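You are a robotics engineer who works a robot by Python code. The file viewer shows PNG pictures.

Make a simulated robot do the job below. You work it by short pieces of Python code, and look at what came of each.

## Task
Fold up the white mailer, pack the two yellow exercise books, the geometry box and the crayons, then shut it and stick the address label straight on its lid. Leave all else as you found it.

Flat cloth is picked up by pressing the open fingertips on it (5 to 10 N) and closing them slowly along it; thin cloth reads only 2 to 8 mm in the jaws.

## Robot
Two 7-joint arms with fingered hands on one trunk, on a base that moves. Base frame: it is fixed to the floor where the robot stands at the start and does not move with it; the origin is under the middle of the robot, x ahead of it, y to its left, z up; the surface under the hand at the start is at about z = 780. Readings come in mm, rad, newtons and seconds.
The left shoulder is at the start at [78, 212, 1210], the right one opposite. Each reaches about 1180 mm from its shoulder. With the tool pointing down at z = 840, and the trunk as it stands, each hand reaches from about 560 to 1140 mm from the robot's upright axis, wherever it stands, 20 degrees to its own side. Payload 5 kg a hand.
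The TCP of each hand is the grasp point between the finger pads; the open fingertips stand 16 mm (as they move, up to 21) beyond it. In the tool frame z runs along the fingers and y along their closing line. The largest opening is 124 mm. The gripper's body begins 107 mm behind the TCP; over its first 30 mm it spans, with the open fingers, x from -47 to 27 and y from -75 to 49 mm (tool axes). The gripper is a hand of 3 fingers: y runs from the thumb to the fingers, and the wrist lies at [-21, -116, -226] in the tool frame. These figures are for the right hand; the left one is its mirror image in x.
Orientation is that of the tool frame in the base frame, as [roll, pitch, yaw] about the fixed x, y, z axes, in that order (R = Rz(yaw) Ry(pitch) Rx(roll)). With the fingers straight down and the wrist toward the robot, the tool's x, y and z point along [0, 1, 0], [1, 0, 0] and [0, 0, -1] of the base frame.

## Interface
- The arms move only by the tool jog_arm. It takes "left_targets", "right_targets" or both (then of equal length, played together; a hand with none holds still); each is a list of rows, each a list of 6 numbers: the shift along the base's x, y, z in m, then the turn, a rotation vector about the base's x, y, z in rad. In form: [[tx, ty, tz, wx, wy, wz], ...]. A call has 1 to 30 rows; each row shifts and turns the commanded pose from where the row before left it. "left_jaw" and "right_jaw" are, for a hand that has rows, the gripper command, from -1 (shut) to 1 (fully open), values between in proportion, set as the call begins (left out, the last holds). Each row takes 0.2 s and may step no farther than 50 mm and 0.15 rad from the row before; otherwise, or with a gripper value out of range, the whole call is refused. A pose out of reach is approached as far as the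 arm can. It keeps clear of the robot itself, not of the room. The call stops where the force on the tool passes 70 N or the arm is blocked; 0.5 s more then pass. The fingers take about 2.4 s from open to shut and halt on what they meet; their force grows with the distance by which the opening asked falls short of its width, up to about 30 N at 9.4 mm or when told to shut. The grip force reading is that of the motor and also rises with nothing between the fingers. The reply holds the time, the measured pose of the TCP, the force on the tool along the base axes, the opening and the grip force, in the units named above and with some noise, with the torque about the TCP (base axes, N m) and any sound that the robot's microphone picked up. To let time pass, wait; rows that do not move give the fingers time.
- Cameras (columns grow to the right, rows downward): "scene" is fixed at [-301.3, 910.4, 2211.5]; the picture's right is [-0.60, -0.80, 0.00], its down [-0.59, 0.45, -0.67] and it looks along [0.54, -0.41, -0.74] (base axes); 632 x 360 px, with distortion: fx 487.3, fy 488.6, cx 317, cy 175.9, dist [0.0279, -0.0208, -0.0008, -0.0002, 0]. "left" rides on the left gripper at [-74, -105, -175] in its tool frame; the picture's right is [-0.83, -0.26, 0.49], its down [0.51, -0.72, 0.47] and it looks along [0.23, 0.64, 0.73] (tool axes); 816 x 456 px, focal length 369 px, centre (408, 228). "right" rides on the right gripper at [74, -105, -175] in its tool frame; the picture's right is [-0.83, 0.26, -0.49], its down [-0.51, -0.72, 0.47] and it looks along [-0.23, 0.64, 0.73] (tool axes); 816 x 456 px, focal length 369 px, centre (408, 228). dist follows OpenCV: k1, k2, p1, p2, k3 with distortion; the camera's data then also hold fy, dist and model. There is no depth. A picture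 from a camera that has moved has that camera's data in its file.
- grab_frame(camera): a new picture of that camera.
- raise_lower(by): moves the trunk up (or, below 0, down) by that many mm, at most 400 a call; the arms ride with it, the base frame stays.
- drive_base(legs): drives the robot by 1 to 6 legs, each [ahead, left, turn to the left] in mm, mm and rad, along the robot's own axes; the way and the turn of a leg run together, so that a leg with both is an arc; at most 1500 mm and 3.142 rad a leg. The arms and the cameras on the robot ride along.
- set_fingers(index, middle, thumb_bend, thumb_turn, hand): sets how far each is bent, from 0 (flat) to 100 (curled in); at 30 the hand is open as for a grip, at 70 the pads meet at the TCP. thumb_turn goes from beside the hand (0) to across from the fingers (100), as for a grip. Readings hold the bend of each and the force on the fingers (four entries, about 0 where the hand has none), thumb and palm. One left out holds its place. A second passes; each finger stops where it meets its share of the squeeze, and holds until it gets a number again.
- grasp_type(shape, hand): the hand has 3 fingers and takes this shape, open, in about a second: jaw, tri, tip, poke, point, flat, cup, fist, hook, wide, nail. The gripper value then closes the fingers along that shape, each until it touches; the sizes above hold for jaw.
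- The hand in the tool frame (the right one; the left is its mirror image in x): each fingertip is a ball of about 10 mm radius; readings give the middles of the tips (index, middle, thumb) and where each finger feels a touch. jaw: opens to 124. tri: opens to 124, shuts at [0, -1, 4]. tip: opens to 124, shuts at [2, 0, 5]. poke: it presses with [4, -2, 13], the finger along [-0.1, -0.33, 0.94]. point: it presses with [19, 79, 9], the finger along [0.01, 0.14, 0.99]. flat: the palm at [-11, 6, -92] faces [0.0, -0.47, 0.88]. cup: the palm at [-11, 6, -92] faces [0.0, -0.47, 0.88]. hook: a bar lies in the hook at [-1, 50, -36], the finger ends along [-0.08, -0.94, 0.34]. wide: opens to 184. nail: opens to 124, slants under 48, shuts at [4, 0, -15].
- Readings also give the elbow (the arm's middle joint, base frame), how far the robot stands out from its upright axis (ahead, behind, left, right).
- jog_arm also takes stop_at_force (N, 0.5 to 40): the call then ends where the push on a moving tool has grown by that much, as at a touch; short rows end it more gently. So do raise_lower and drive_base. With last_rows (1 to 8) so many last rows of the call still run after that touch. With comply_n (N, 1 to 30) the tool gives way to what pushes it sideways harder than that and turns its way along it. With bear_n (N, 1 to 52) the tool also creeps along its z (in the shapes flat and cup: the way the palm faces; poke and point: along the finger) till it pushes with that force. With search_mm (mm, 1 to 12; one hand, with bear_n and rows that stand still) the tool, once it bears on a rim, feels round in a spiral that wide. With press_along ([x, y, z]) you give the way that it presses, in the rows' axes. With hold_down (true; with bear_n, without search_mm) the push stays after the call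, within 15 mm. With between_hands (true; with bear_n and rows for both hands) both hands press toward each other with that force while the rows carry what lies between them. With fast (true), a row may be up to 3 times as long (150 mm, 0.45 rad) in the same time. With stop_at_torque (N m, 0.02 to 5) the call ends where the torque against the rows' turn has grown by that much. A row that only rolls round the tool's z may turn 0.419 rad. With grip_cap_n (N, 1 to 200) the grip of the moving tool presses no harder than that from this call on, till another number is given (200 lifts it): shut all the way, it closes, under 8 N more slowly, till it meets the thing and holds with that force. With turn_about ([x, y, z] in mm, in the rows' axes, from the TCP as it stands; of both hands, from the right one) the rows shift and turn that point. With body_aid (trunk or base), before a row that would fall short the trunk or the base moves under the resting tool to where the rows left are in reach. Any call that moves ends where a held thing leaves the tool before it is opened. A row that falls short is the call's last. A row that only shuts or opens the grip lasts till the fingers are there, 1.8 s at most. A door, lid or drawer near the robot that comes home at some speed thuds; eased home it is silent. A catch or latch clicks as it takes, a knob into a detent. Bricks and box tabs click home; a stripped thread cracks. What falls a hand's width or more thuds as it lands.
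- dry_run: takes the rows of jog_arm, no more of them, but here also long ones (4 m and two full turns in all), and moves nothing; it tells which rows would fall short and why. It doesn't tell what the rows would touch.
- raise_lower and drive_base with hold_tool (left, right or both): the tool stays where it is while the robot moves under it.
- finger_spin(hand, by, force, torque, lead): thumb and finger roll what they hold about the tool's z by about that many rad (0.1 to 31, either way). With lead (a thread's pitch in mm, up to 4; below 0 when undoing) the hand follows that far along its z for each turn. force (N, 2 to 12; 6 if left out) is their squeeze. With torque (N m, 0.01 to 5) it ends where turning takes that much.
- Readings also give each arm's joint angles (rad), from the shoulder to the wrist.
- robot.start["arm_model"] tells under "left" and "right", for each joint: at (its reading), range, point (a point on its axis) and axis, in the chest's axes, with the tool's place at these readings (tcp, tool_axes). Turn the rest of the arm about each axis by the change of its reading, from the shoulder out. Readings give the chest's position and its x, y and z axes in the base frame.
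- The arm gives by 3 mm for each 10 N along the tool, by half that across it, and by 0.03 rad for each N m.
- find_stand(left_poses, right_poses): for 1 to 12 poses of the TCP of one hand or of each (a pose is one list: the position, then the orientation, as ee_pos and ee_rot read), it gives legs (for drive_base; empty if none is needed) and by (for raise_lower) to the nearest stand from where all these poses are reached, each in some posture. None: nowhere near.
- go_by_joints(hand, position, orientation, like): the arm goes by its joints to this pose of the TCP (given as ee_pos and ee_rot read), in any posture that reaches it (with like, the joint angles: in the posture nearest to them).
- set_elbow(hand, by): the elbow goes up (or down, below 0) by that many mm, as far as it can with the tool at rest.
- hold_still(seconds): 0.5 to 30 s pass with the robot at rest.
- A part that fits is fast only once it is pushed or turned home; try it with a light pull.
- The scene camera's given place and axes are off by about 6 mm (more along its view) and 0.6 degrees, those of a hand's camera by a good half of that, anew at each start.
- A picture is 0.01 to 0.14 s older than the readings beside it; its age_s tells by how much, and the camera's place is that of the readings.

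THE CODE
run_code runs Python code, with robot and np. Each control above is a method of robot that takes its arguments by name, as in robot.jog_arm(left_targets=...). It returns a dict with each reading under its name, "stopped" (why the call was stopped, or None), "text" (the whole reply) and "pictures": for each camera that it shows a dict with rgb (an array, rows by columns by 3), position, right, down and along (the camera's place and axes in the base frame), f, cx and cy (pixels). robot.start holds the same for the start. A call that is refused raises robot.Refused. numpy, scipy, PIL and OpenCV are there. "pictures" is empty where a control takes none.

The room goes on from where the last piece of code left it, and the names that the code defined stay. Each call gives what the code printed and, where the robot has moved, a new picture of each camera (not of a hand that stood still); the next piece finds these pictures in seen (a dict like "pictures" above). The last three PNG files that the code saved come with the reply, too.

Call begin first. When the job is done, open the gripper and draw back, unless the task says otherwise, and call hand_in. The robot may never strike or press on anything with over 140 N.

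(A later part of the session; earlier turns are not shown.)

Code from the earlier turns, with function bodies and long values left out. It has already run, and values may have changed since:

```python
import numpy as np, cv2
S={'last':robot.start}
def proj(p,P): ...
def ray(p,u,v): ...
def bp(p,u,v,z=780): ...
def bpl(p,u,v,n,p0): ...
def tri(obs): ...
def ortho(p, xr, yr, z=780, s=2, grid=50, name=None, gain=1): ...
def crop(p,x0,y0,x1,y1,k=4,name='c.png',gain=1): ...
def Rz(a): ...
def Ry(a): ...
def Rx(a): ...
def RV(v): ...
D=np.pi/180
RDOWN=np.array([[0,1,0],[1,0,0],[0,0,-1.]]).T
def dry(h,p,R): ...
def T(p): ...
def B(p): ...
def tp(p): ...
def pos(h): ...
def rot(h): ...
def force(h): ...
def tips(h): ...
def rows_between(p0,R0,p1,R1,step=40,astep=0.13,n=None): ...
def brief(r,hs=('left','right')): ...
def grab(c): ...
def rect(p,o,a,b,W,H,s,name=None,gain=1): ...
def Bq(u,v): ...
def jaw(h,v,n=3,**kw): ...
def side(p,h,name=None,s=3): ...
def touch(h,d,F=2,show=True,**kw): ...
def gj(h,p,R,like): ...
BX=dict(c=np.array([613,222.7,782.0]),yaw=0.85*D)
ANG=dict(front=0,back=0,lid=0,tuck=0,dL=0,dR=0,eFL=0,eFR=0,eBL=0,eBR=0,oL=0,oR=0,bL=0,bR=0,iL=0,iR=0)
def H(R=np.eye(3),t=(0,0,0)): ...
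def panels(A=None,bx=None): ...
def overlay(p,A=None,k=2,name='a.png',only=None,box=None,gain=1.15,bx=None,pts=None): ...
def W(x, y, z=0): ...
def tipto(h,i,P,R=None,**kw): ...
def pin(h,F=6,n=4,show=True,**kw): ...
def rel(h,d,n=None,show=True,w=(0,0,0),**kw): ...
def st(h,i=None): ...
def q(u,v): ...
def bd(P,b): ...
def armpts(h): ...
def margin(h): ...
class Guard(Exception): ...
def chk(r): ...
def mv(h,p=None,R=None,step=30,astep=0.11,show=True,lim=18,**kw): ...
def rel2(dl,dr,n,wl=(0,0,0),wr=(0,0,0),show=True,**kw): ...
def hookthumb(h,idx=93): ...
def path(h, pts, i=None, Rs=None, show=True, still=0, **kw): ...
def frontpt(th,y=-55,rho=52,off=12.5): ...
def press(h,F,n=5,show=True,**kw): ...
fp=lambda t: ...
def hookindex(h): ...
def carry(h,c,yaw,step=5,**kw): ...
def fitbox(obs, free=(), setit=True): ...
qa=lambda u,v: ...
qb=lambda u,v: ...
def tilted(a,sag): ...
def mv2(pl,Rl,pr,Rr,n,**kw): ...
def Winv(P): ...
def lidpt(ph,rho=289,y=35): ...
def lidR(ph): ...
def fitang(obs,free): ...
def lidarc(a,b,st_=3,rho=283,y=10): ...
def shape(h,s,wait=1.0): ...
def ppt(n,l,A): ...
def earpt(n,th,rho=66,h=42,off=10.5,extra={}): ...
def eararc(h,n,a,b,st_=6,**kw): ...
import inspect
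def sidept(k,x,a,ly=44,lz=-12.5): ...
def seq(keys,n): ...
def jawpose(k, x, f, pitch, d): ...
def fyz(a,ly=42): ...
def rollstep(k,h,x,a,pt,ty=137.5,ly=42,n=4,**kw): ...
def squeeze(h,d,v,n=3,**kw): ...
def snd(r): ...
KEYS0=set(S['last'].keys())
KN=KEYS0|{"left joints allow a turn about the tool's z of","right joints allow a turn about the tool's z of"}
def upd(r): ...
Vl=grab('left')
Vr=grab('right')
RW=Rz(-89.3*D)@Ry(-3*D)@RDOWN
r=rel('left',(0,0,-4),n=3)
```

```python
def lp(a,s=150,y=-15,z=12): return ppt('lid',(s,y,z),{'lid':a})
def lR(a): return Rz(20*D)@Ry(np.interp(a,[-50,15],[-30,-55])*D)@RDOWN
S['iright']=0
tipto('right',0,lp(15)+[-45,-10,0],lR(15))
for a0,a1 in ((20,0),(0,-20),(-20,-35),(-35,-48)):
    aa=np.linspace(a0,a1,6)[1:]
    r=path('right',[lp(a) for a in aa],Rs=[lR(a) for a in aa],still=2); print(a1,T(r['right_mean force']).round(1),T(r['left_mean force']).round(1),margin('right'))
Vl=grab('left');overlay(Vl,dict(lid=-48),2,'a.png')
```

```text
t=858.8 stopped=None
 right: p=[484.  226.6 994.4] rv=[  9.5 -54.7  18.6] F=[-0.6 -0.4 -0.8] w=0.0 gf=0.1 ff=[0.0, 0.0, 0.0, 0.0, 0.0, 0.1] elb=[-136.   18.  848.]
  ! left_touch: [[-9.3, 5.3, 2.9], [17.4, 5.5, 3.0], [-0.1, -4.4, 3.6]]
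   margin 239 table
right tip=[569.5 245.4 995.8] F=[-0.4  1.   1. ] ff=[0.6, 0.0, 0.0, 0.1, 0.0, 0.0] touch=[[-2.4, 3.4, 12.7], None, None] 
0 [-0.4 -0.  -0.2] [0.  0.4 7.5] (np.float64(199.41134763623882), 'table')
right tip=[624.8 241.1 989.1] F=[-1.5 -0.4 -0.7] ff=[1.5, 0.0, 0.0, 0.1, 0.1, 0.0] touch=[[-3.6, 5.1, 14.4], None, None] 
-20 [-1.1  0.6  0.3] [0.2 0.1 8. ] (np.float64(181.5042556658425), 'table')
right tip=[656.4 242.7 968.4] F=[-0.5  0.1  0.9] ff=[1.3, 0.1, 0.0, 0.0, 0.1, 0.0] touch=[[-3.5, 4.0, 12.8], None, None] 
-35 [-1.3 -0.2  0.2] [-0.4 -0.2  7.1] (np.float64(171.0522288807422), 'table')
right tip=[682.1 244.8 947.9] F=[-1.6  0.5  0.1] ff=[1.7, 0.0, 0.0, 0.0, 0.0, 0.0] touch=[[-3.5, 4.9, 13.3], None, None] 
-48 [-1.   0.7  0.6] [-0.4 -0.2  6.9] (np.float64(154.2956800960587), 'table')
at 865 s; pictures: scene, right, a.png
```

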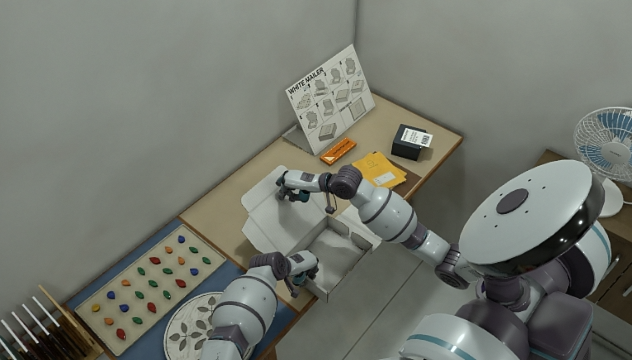

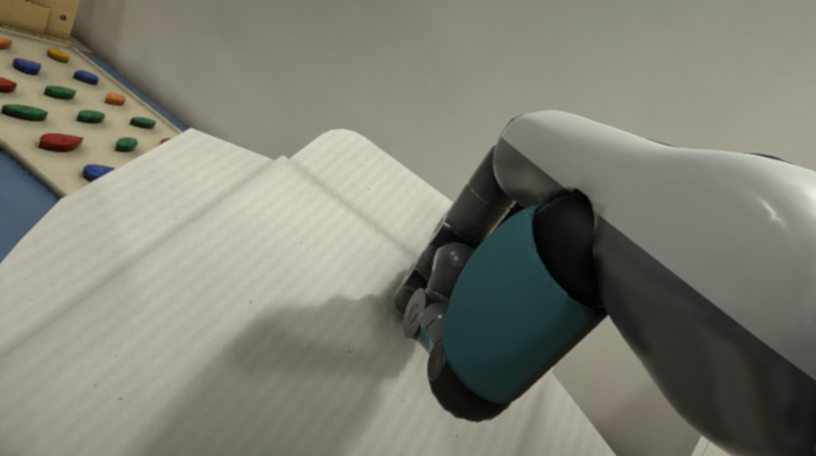

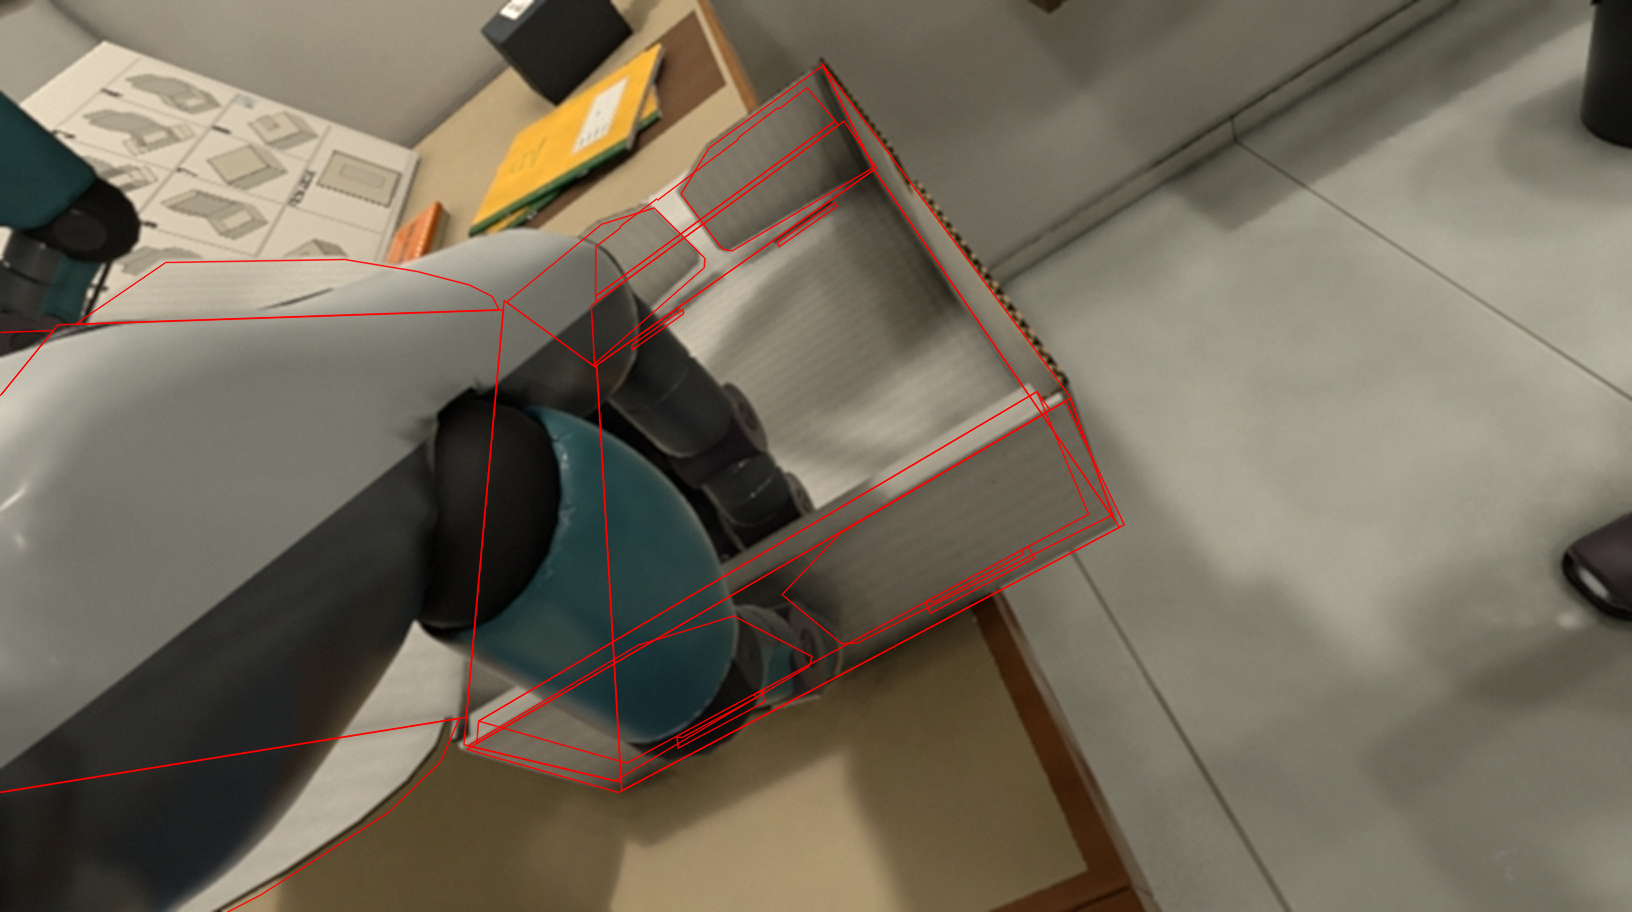

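```python
aa=np.linspace(-48,-56,4)[1:]
r=path('right',[lp(a) for a in aa],Rs=[lR(a) for a in aa],still=3)
aa=np.linspace(-56,-5,13)[1:]
r=path('right',[lp(a,150,-15,14) for a in aa],Rs=[lR(-45) for a in aa],still=0)
mv('right',(520,190,1000),Rz(35*D)@Ry(-25*D)@RDOWN)
Vl=grab('left');Vr=grab('right');overlay(Vl,dict(lid=-25),2,'a.png');overlay(Vr,dict(lid=-25),2,'b.png')
```

```text
right tip=[695.7 243.5 930.7] F=[-0.2 -0.3  1.1] ff=[1.0, 0.1, 0.1, 0.0, 0.0, 0.1] touch=[[-3.4, 4.8, 13.5], None, None] 
right tip=[581.7 243.3 994.2] F=[-0.4 -0.1  0.3] ff=[0.0, 0.1, 0.0, 0.0, 0.0, 0.0] touch=None 
t=870.1 stopped=None
 right: p=[ 518.7  190.3 1000.4] rv=[  7.6 -24.4  34.4] F=[0.2 0.2 0.6] w=0.0 gf=0.1 ff=[0.0, 0.1, 0.1, 0.0, 0.0, 0.1] elb=[ 35. -73. 898.]
  ! left_touch: [[-7.9, 5.1, 4.6], [15.4, 4.8, 3.1], [0.7, -3.9, 3.2]]
   margin 217 cabinet
at 870 s; pictures: scene, right, a.png, b.png
```

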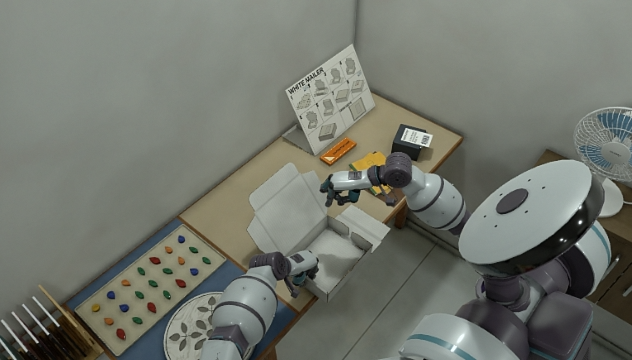

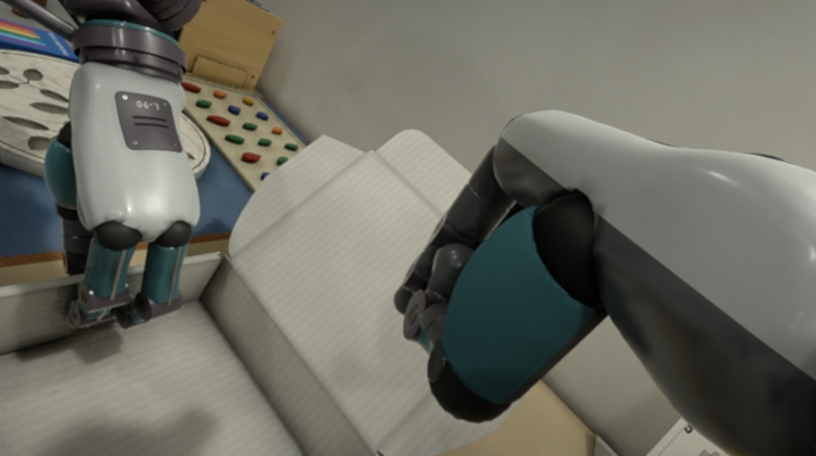

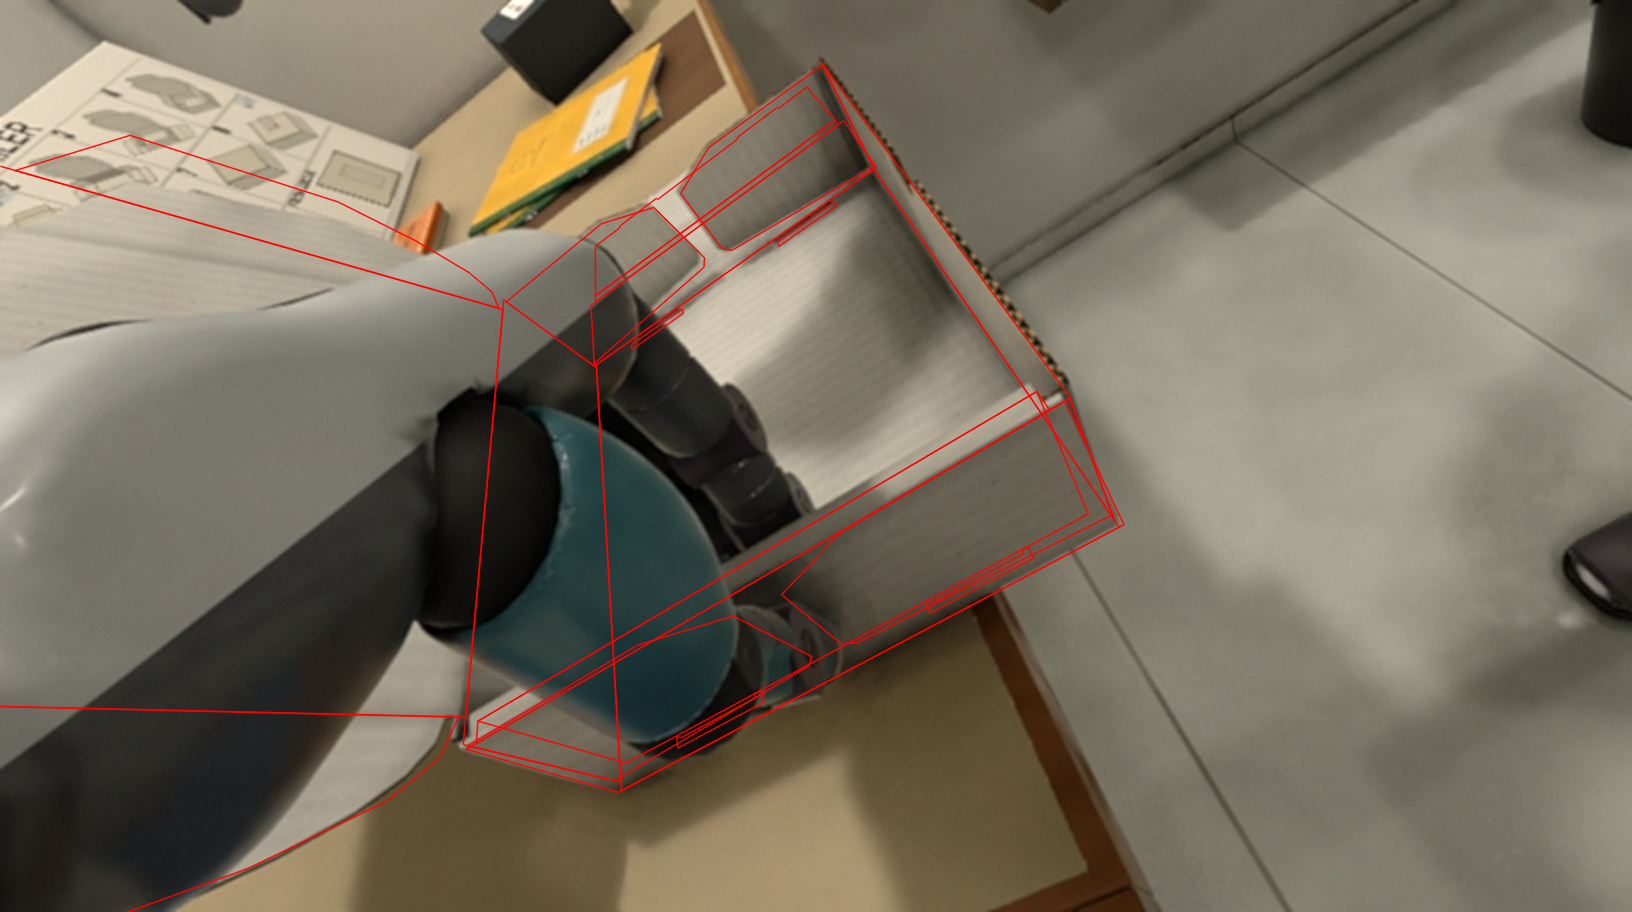

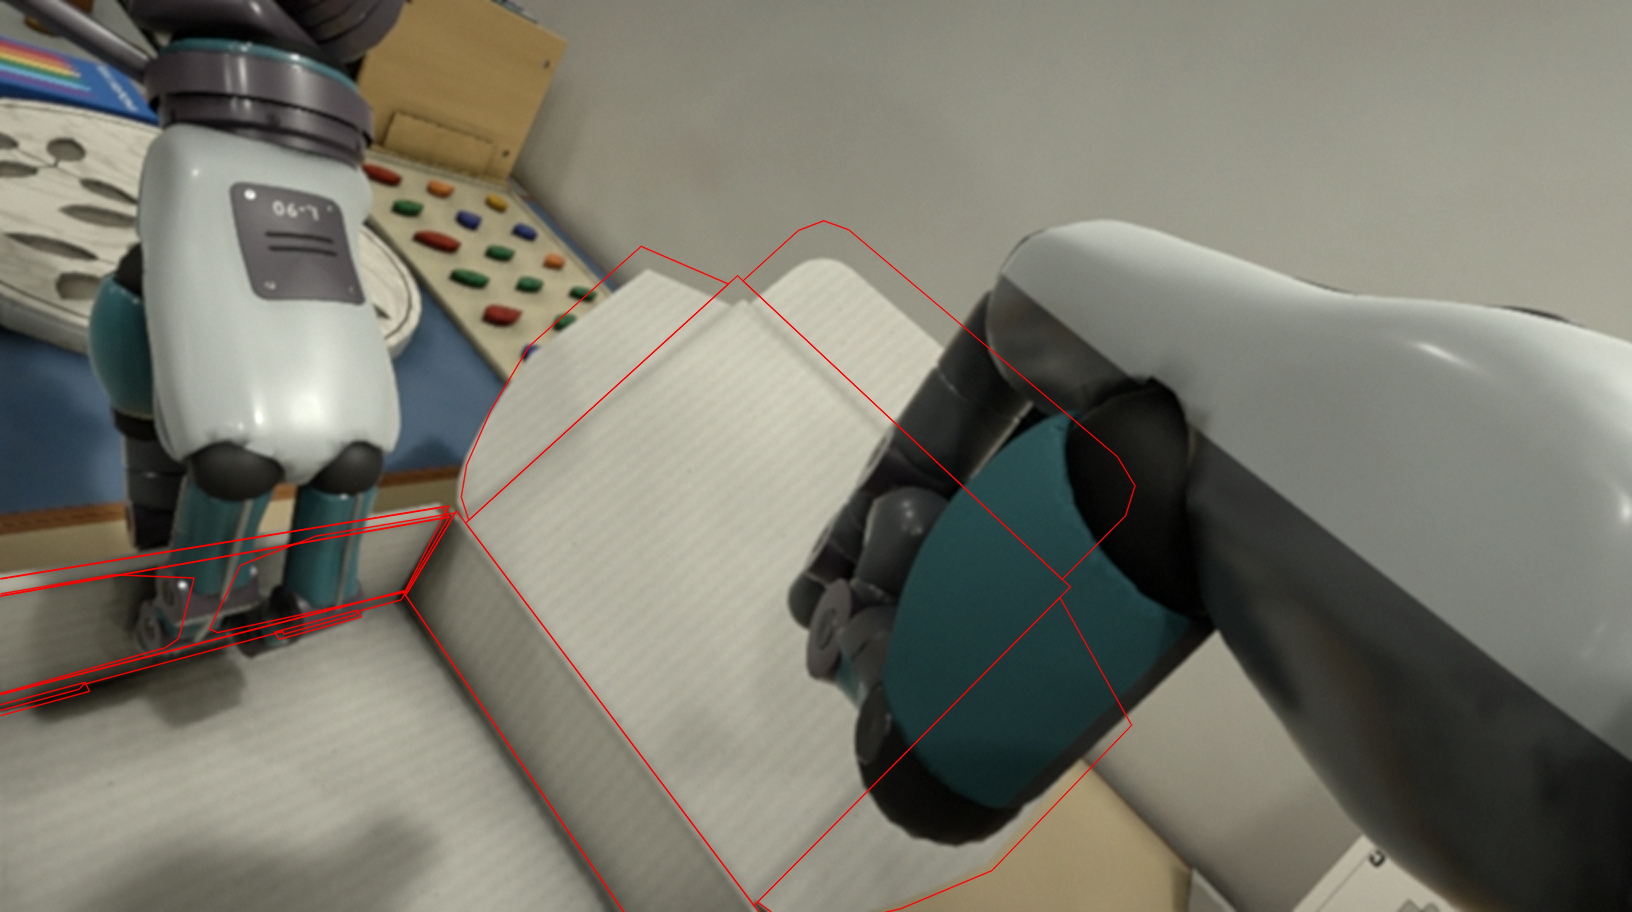

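```python
ANG['lid']=-33
rel('left',(0,0,3.5),n=3)
r=carry('left',(470,335),0.0*D,step=6)
mv('right',(440,130,930),Rz(65*D)@Ry(-15*D)@RDOWN)
hookthumb('right')
Vl=grab('left');Vr=grab('right');overlay(Vl,ANG,2,'a.png');overlay(Vr,ANG,2,'b.png')
```

```text
left tip=[463.4 388.7 817.6] F=[-0.7 -1.1  1.5] ff=[16.2, 6.6, 0.0, 0.1, 22.1, 0.0] touch=[[-8.1, 4.8, 4.0], [16.2, 5.6, 3.5], [0.1, -3.9, 3.1]] 
t=874.2 stopped=None
 left: p=[463.2 458.  821.7] rv=[ -2.8  -2.3 -90.1] F=[-0.4 -1.3  2.6] w=6.9 gf=24.9 ff=[14.9, 7.9, 0.1, 0.1, 21.9, 0.0] elb=[ 230.  917. 1188.]
  ! left_touch: [[-7.1, 4.7, 3.9], [16.6, 5.5, 4.1], [0.8, -4.5, 2.8]]
   margin 205 table
t=876.3 stopped=None
 right: p=[439.6 129.4 930.2] rv=[  8.1 -13.7  64.6] F=[ 0.  -0.8 -0.8] w=0.0 gf=0.0 ff=[0.0, 0.1, 0.0, 0.0, 0.1, 0.0] elb=[  -3. -164.  950.]
  ! left_touch: [[-7.1, 5.4, 4.4], [16.8, 5.4, 3.8], [1.7, -3.9, 3.1]]
   margin 131 cabinet
nail [[-0.5, 67.0, 5.1], [-12.8, -4.2, -57.3], [0.5, -71.6, 1.3]] [32.0, 93.0, 30.0, 97.0] 118.3
[[6.8, -16.7, -53.9], [-12.8, -4.2, -57.3], [2.8, -29.0, -16.2]] [93.0, 93.0, 50.0, 100.0]
at 884 s; pictures: scene, right, left, a.png, b.png
```

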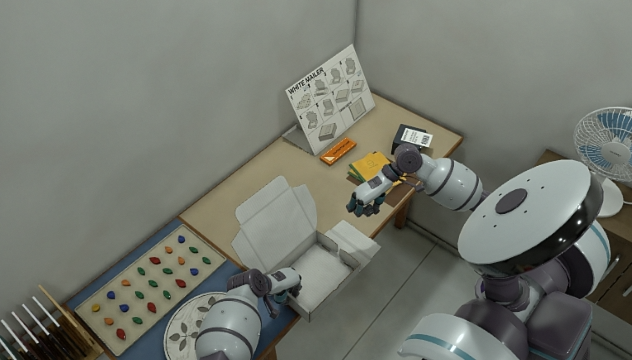

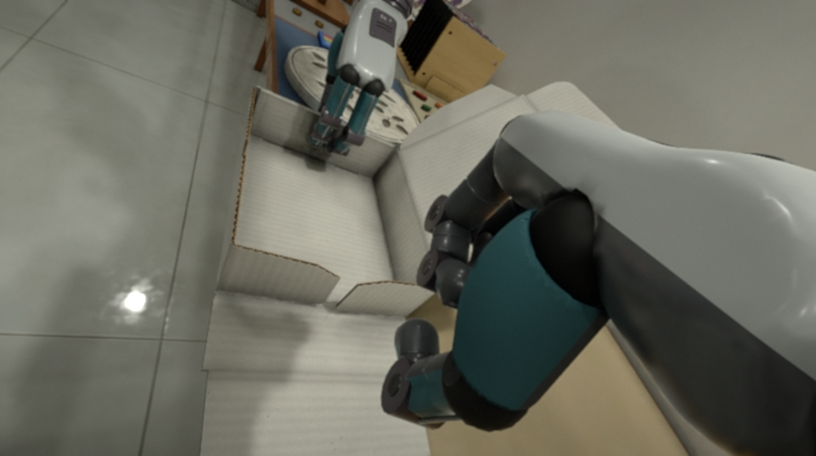

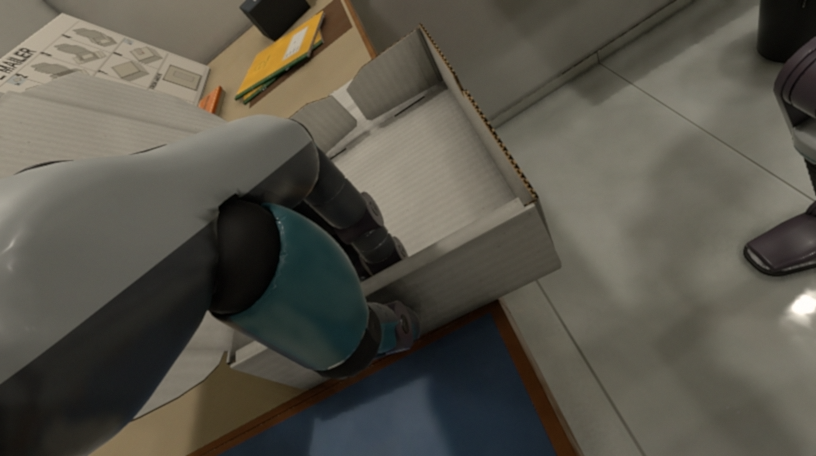

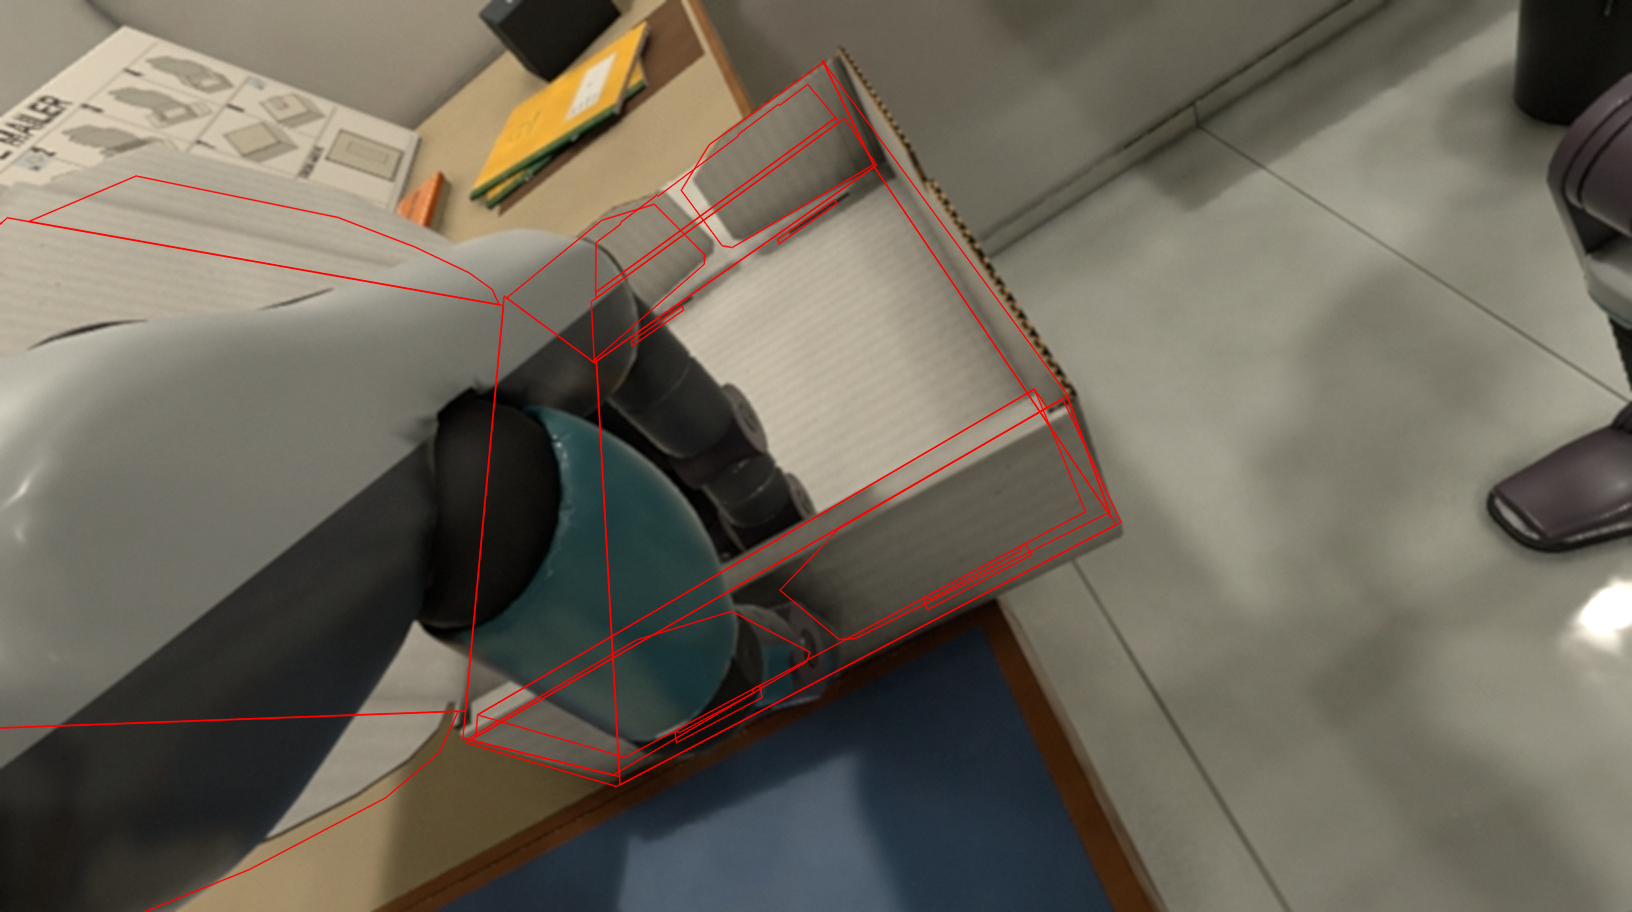

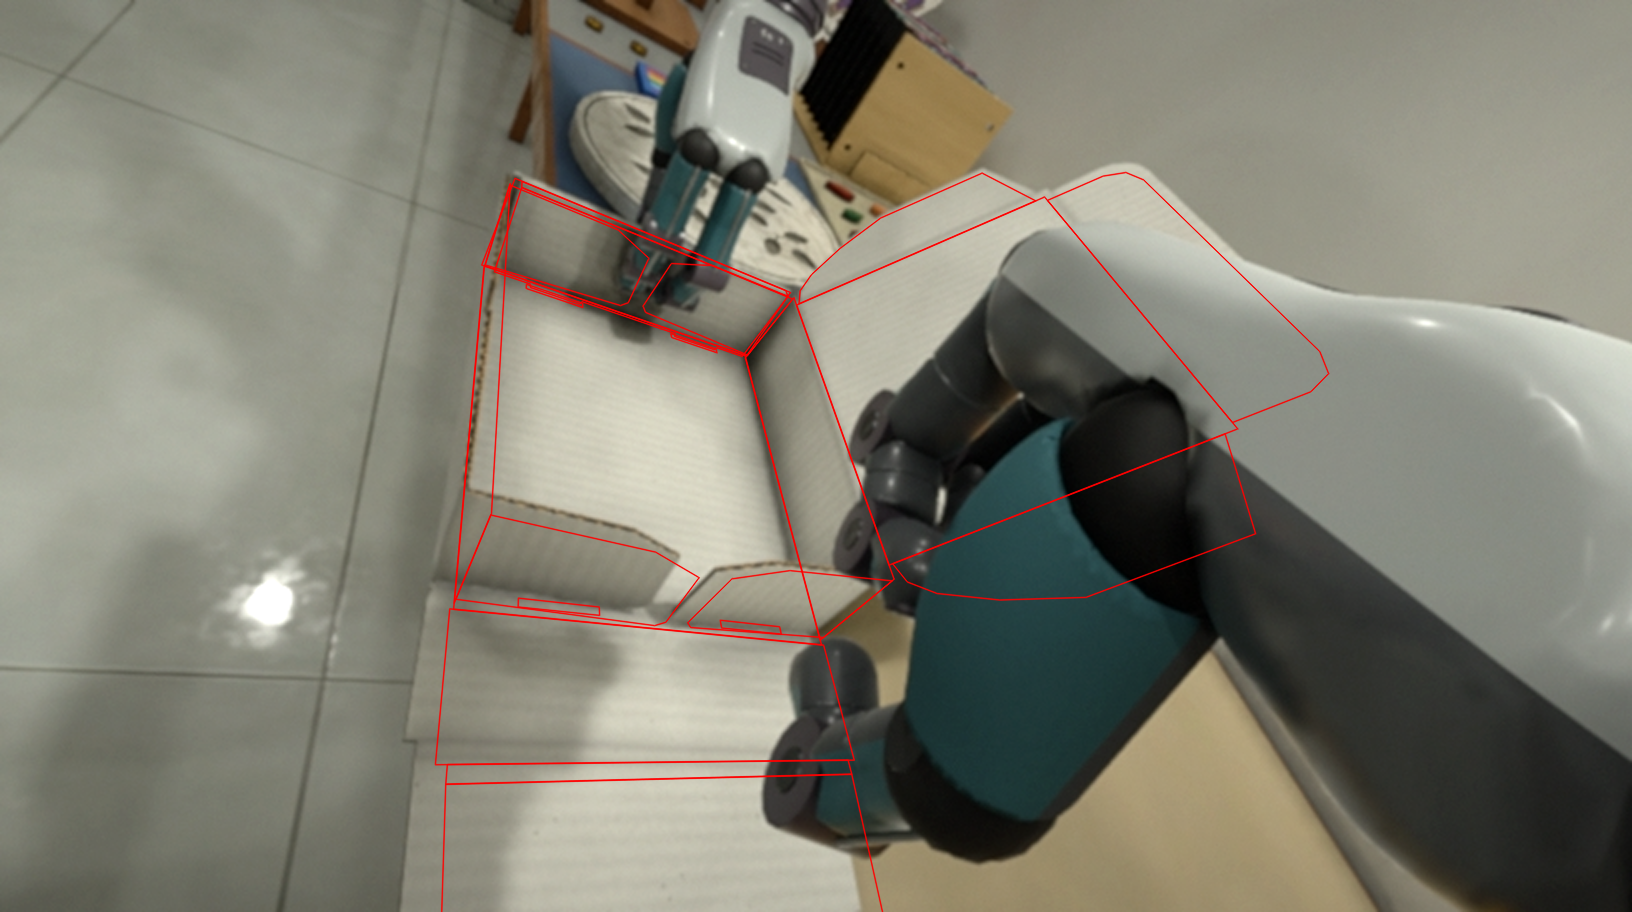

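```python
rel('left',(0,0,-1.5),n=2)
jaw('left',-0.4,n=4)
rel('left',(0,0,90),n=5)
shape('left','poke'); S['ileft']=0
RP=Rz(-60*D)@Ry(-30*D)@RDOWN
tipto('left',0,W(-5,25,95),RP)
Vl=grab('left');Vr=grab('right');overlay(Vl,ANG,2,'a.png');overlay(Vr,ANG,2,'b.png')
```

```text
left tip=[464.2 469.6 818.6] F=[-1.7 -0.7  5.1] ff=[15.0, 7.2, 0.0, 0.0, 21.3, 0.1] touch=[[-6.7, 4.6, 4.2], [16.6, 5.6, 4.3], [1.5, -3.8, 2.9]] 
left tip=[461.6 489.  904. ] F=[-0.  -0.2 -0.4] ff=[0.1, 0.0, 0.0, 0.0, 0.0, 0.0] touch=None 
poke [[-4.0, 0.8, 4.4], [13.3, -4.4, -56.6], [-9.5, -5.3, -49.7]] [71.0, 93.0, 100.0, 100.0] 0.3
t=893.5 stopped=None
 left: p=[467.7 364.6 881.5] rv=[-15.4 -26.7 -58.7] F=[ 0.   0.6 -0.2] w=0.3 gf=0.0 ff=[0.0, 0.0, 0.0, 0.0, 0.1, 0.1] elb=[ 161.  936. 1106.]
   margin 188 table
at 893 s; pictures: scene, left, a.png, b.png
```

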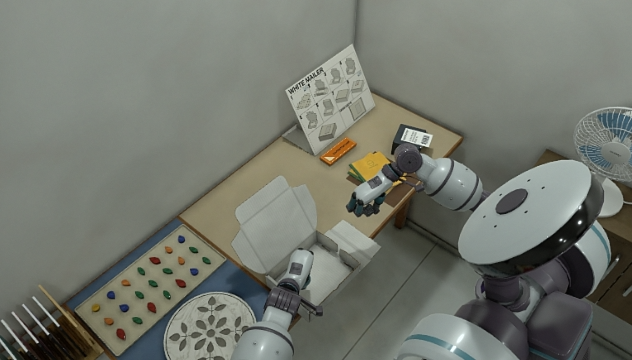

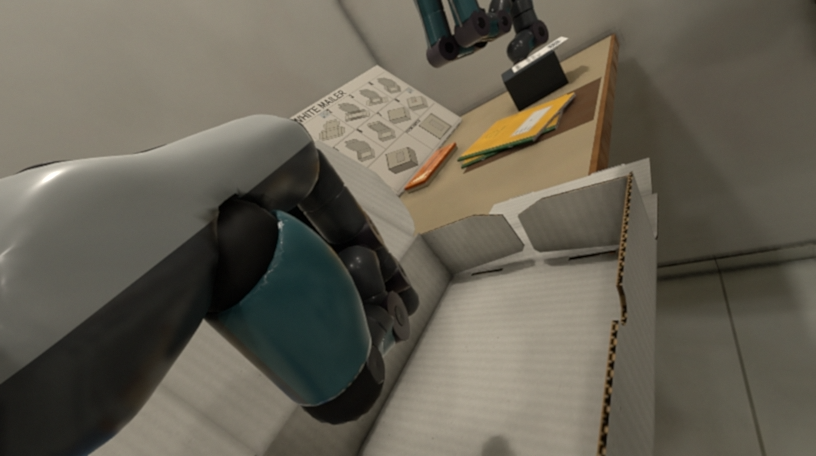

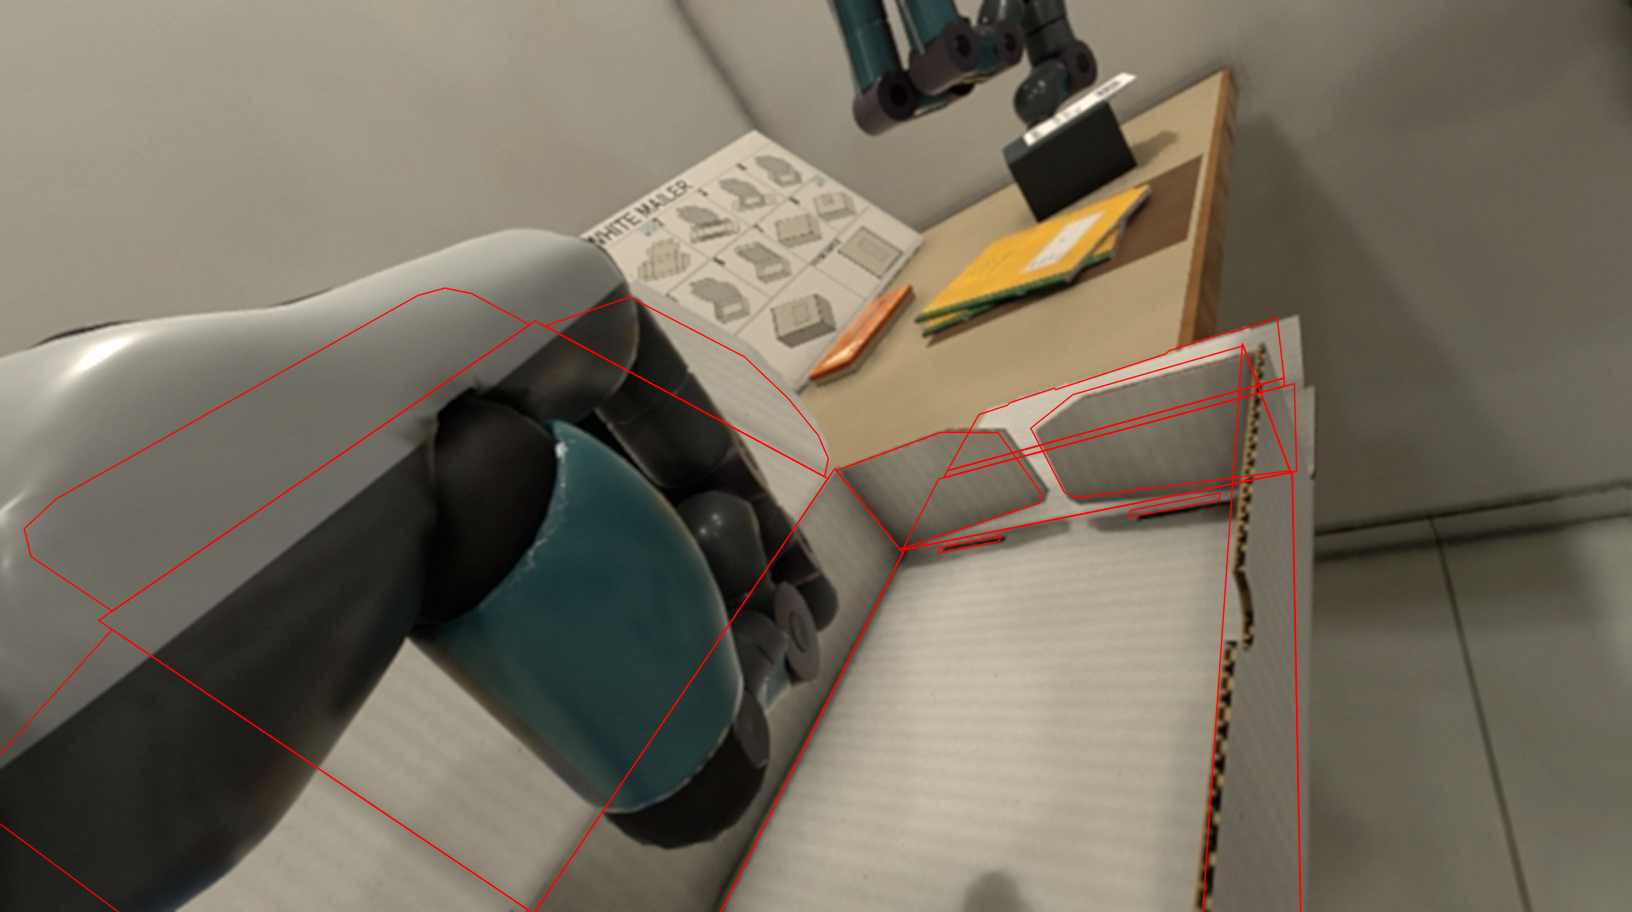

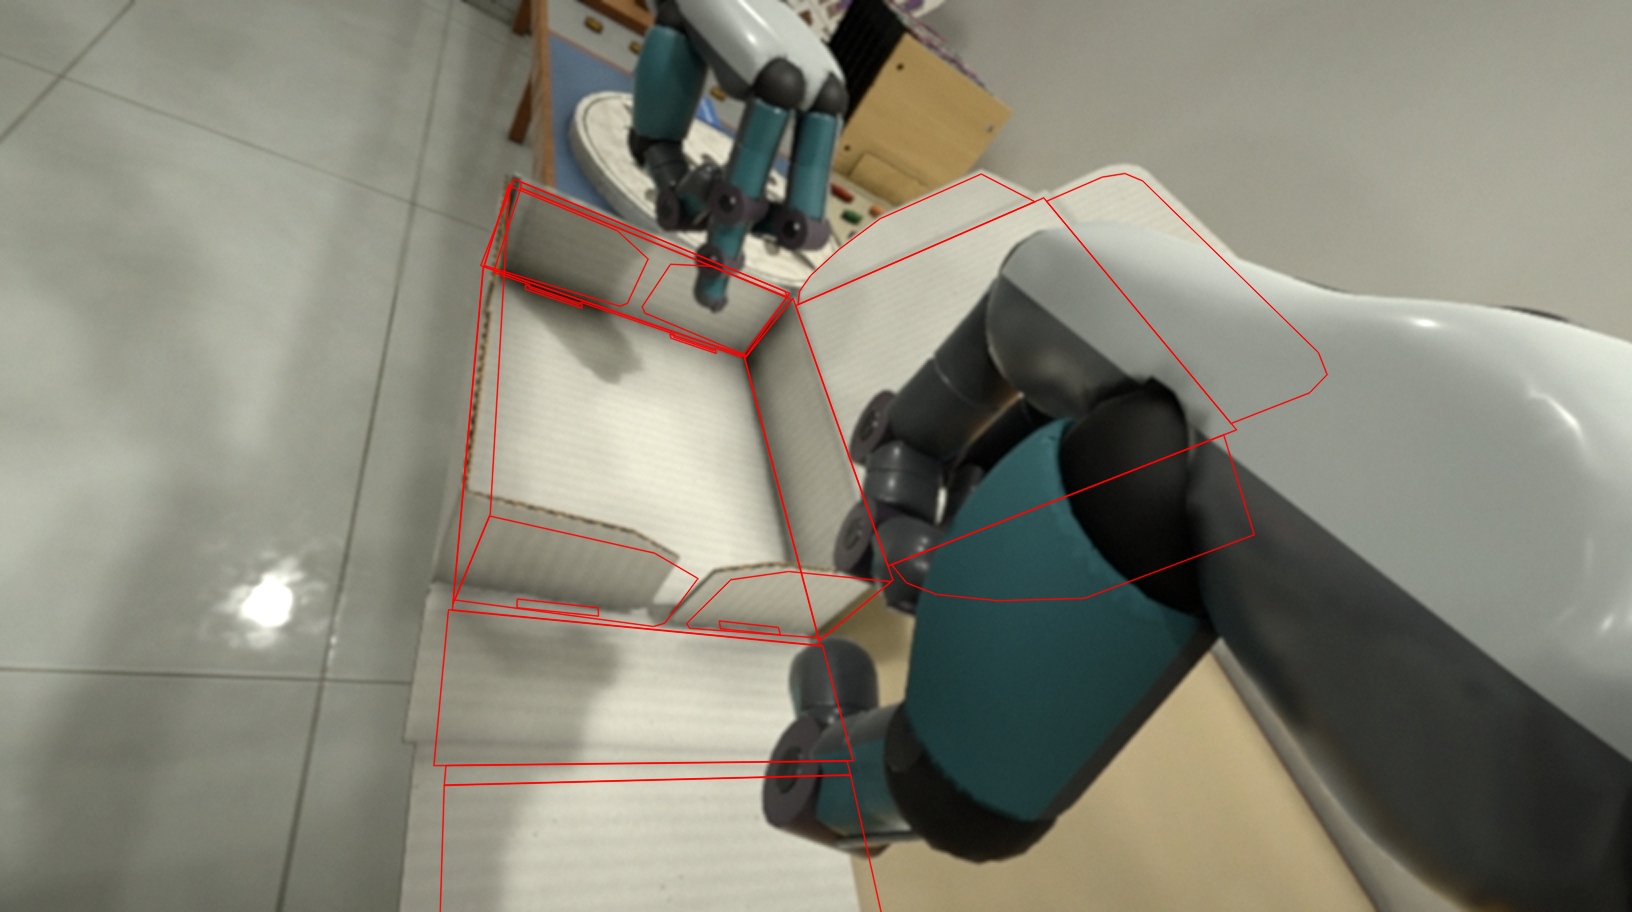

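```python
fitbox([(Vl,1298,317,2,'iR',(-90,-61.5)),(Vl,1315,388,2,'oR',(-97,-64.5)),(Vl,1262,346,2,'front',(-62,-121.3)),(Vl,836,468,2,'back',(63.5,-121.3)),(Vr,403,740,2,'oR',(-97,-64.5)),(Vr,467,489,2,'front',(-62,-121.3)),(Vr,512,175,2,'oL',(-97,64.5)),(Vr,747,352,2,'floor',(94,116,1.5))],free=('front',))
tipto('left',0,W(-5,25,22),RP,step=15,stop_at_force=5)
r=rel('left',(0,0,-16),n=8,stop_at_force=3)
r=press('left',15)
print(Winv(tips('left')[0]).round(1))
RB=Rz(90*D+BX['yaw'])@Ry(-30*D)@RDOWN
P0=sidept('R',-79,(0,0,0),44);print(P0)
tipto('right',2,P0+[-2,-48,75],RB)
Vr=grab('right');overlay(Vr,ANG,2,'b.png',pts=[P0,tips('right')[2]])
```

```text
fit [466.2 341.4  -1.5  86.4] res 3.2
t=896.9 stopped=None
 left: p=[463.8 370.7 805.7] rv=[-15.7 -27.2 -58.6] F=[1.5 0.4 0.2] w=0.3 gf=0.1 ff=[0.1, 0.0, 0.0, 0.0, 0.1, 0.1] elb=[ 152.  925. 1077.]
   margin 112 table
left tip=[462.1 365.4 790.8] F=[-0.1 -0.3  1.1] ff=[1.6, 0.0, 0.1, 0.0, 0.1, 0.0] touch=[[-4.0, -2.8, 11.4], None, None] stopped in row 8 (left hand): the force on the tool changed by as much as was asked; the commanded pose now lies on the row's line, as far along as the tool got
t=900.5 stopped=None
 left: p=[464.  368.5 792.8] rv=[-16.1 -28.  -58.6] F=[ 0.4  1.9 13.9] w=0.3 gf=0.2 ff=[14.7, 0.1, 0.0, 0.0, 0.1, 0.1] elb=[ 152.  918. 1072.]
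  ! left_touch: [[-5.3, -0.6, 11.3], -, -]
[-4.4 21.5  8.7]
[380.90984856 103.80126269 769.5       ]
t=903.7 stopped=None
 right: p=[384.2  89.1 843. ] rv=[ 23.2 -23.8  86.1] F=[-0.4 -0.4 -0.4] w=25.9 gf=0.0 ff=[0.1, 0.0, 0.0, 0.0, 0.1, 0.1] elb=[ -37. -150.  932.]
  ! left_touch: [[-6.6, 0.1, 12.6], -, -]
   margin 141 cabinet
at 904 s; pictures: scene, right, left, b.png
```

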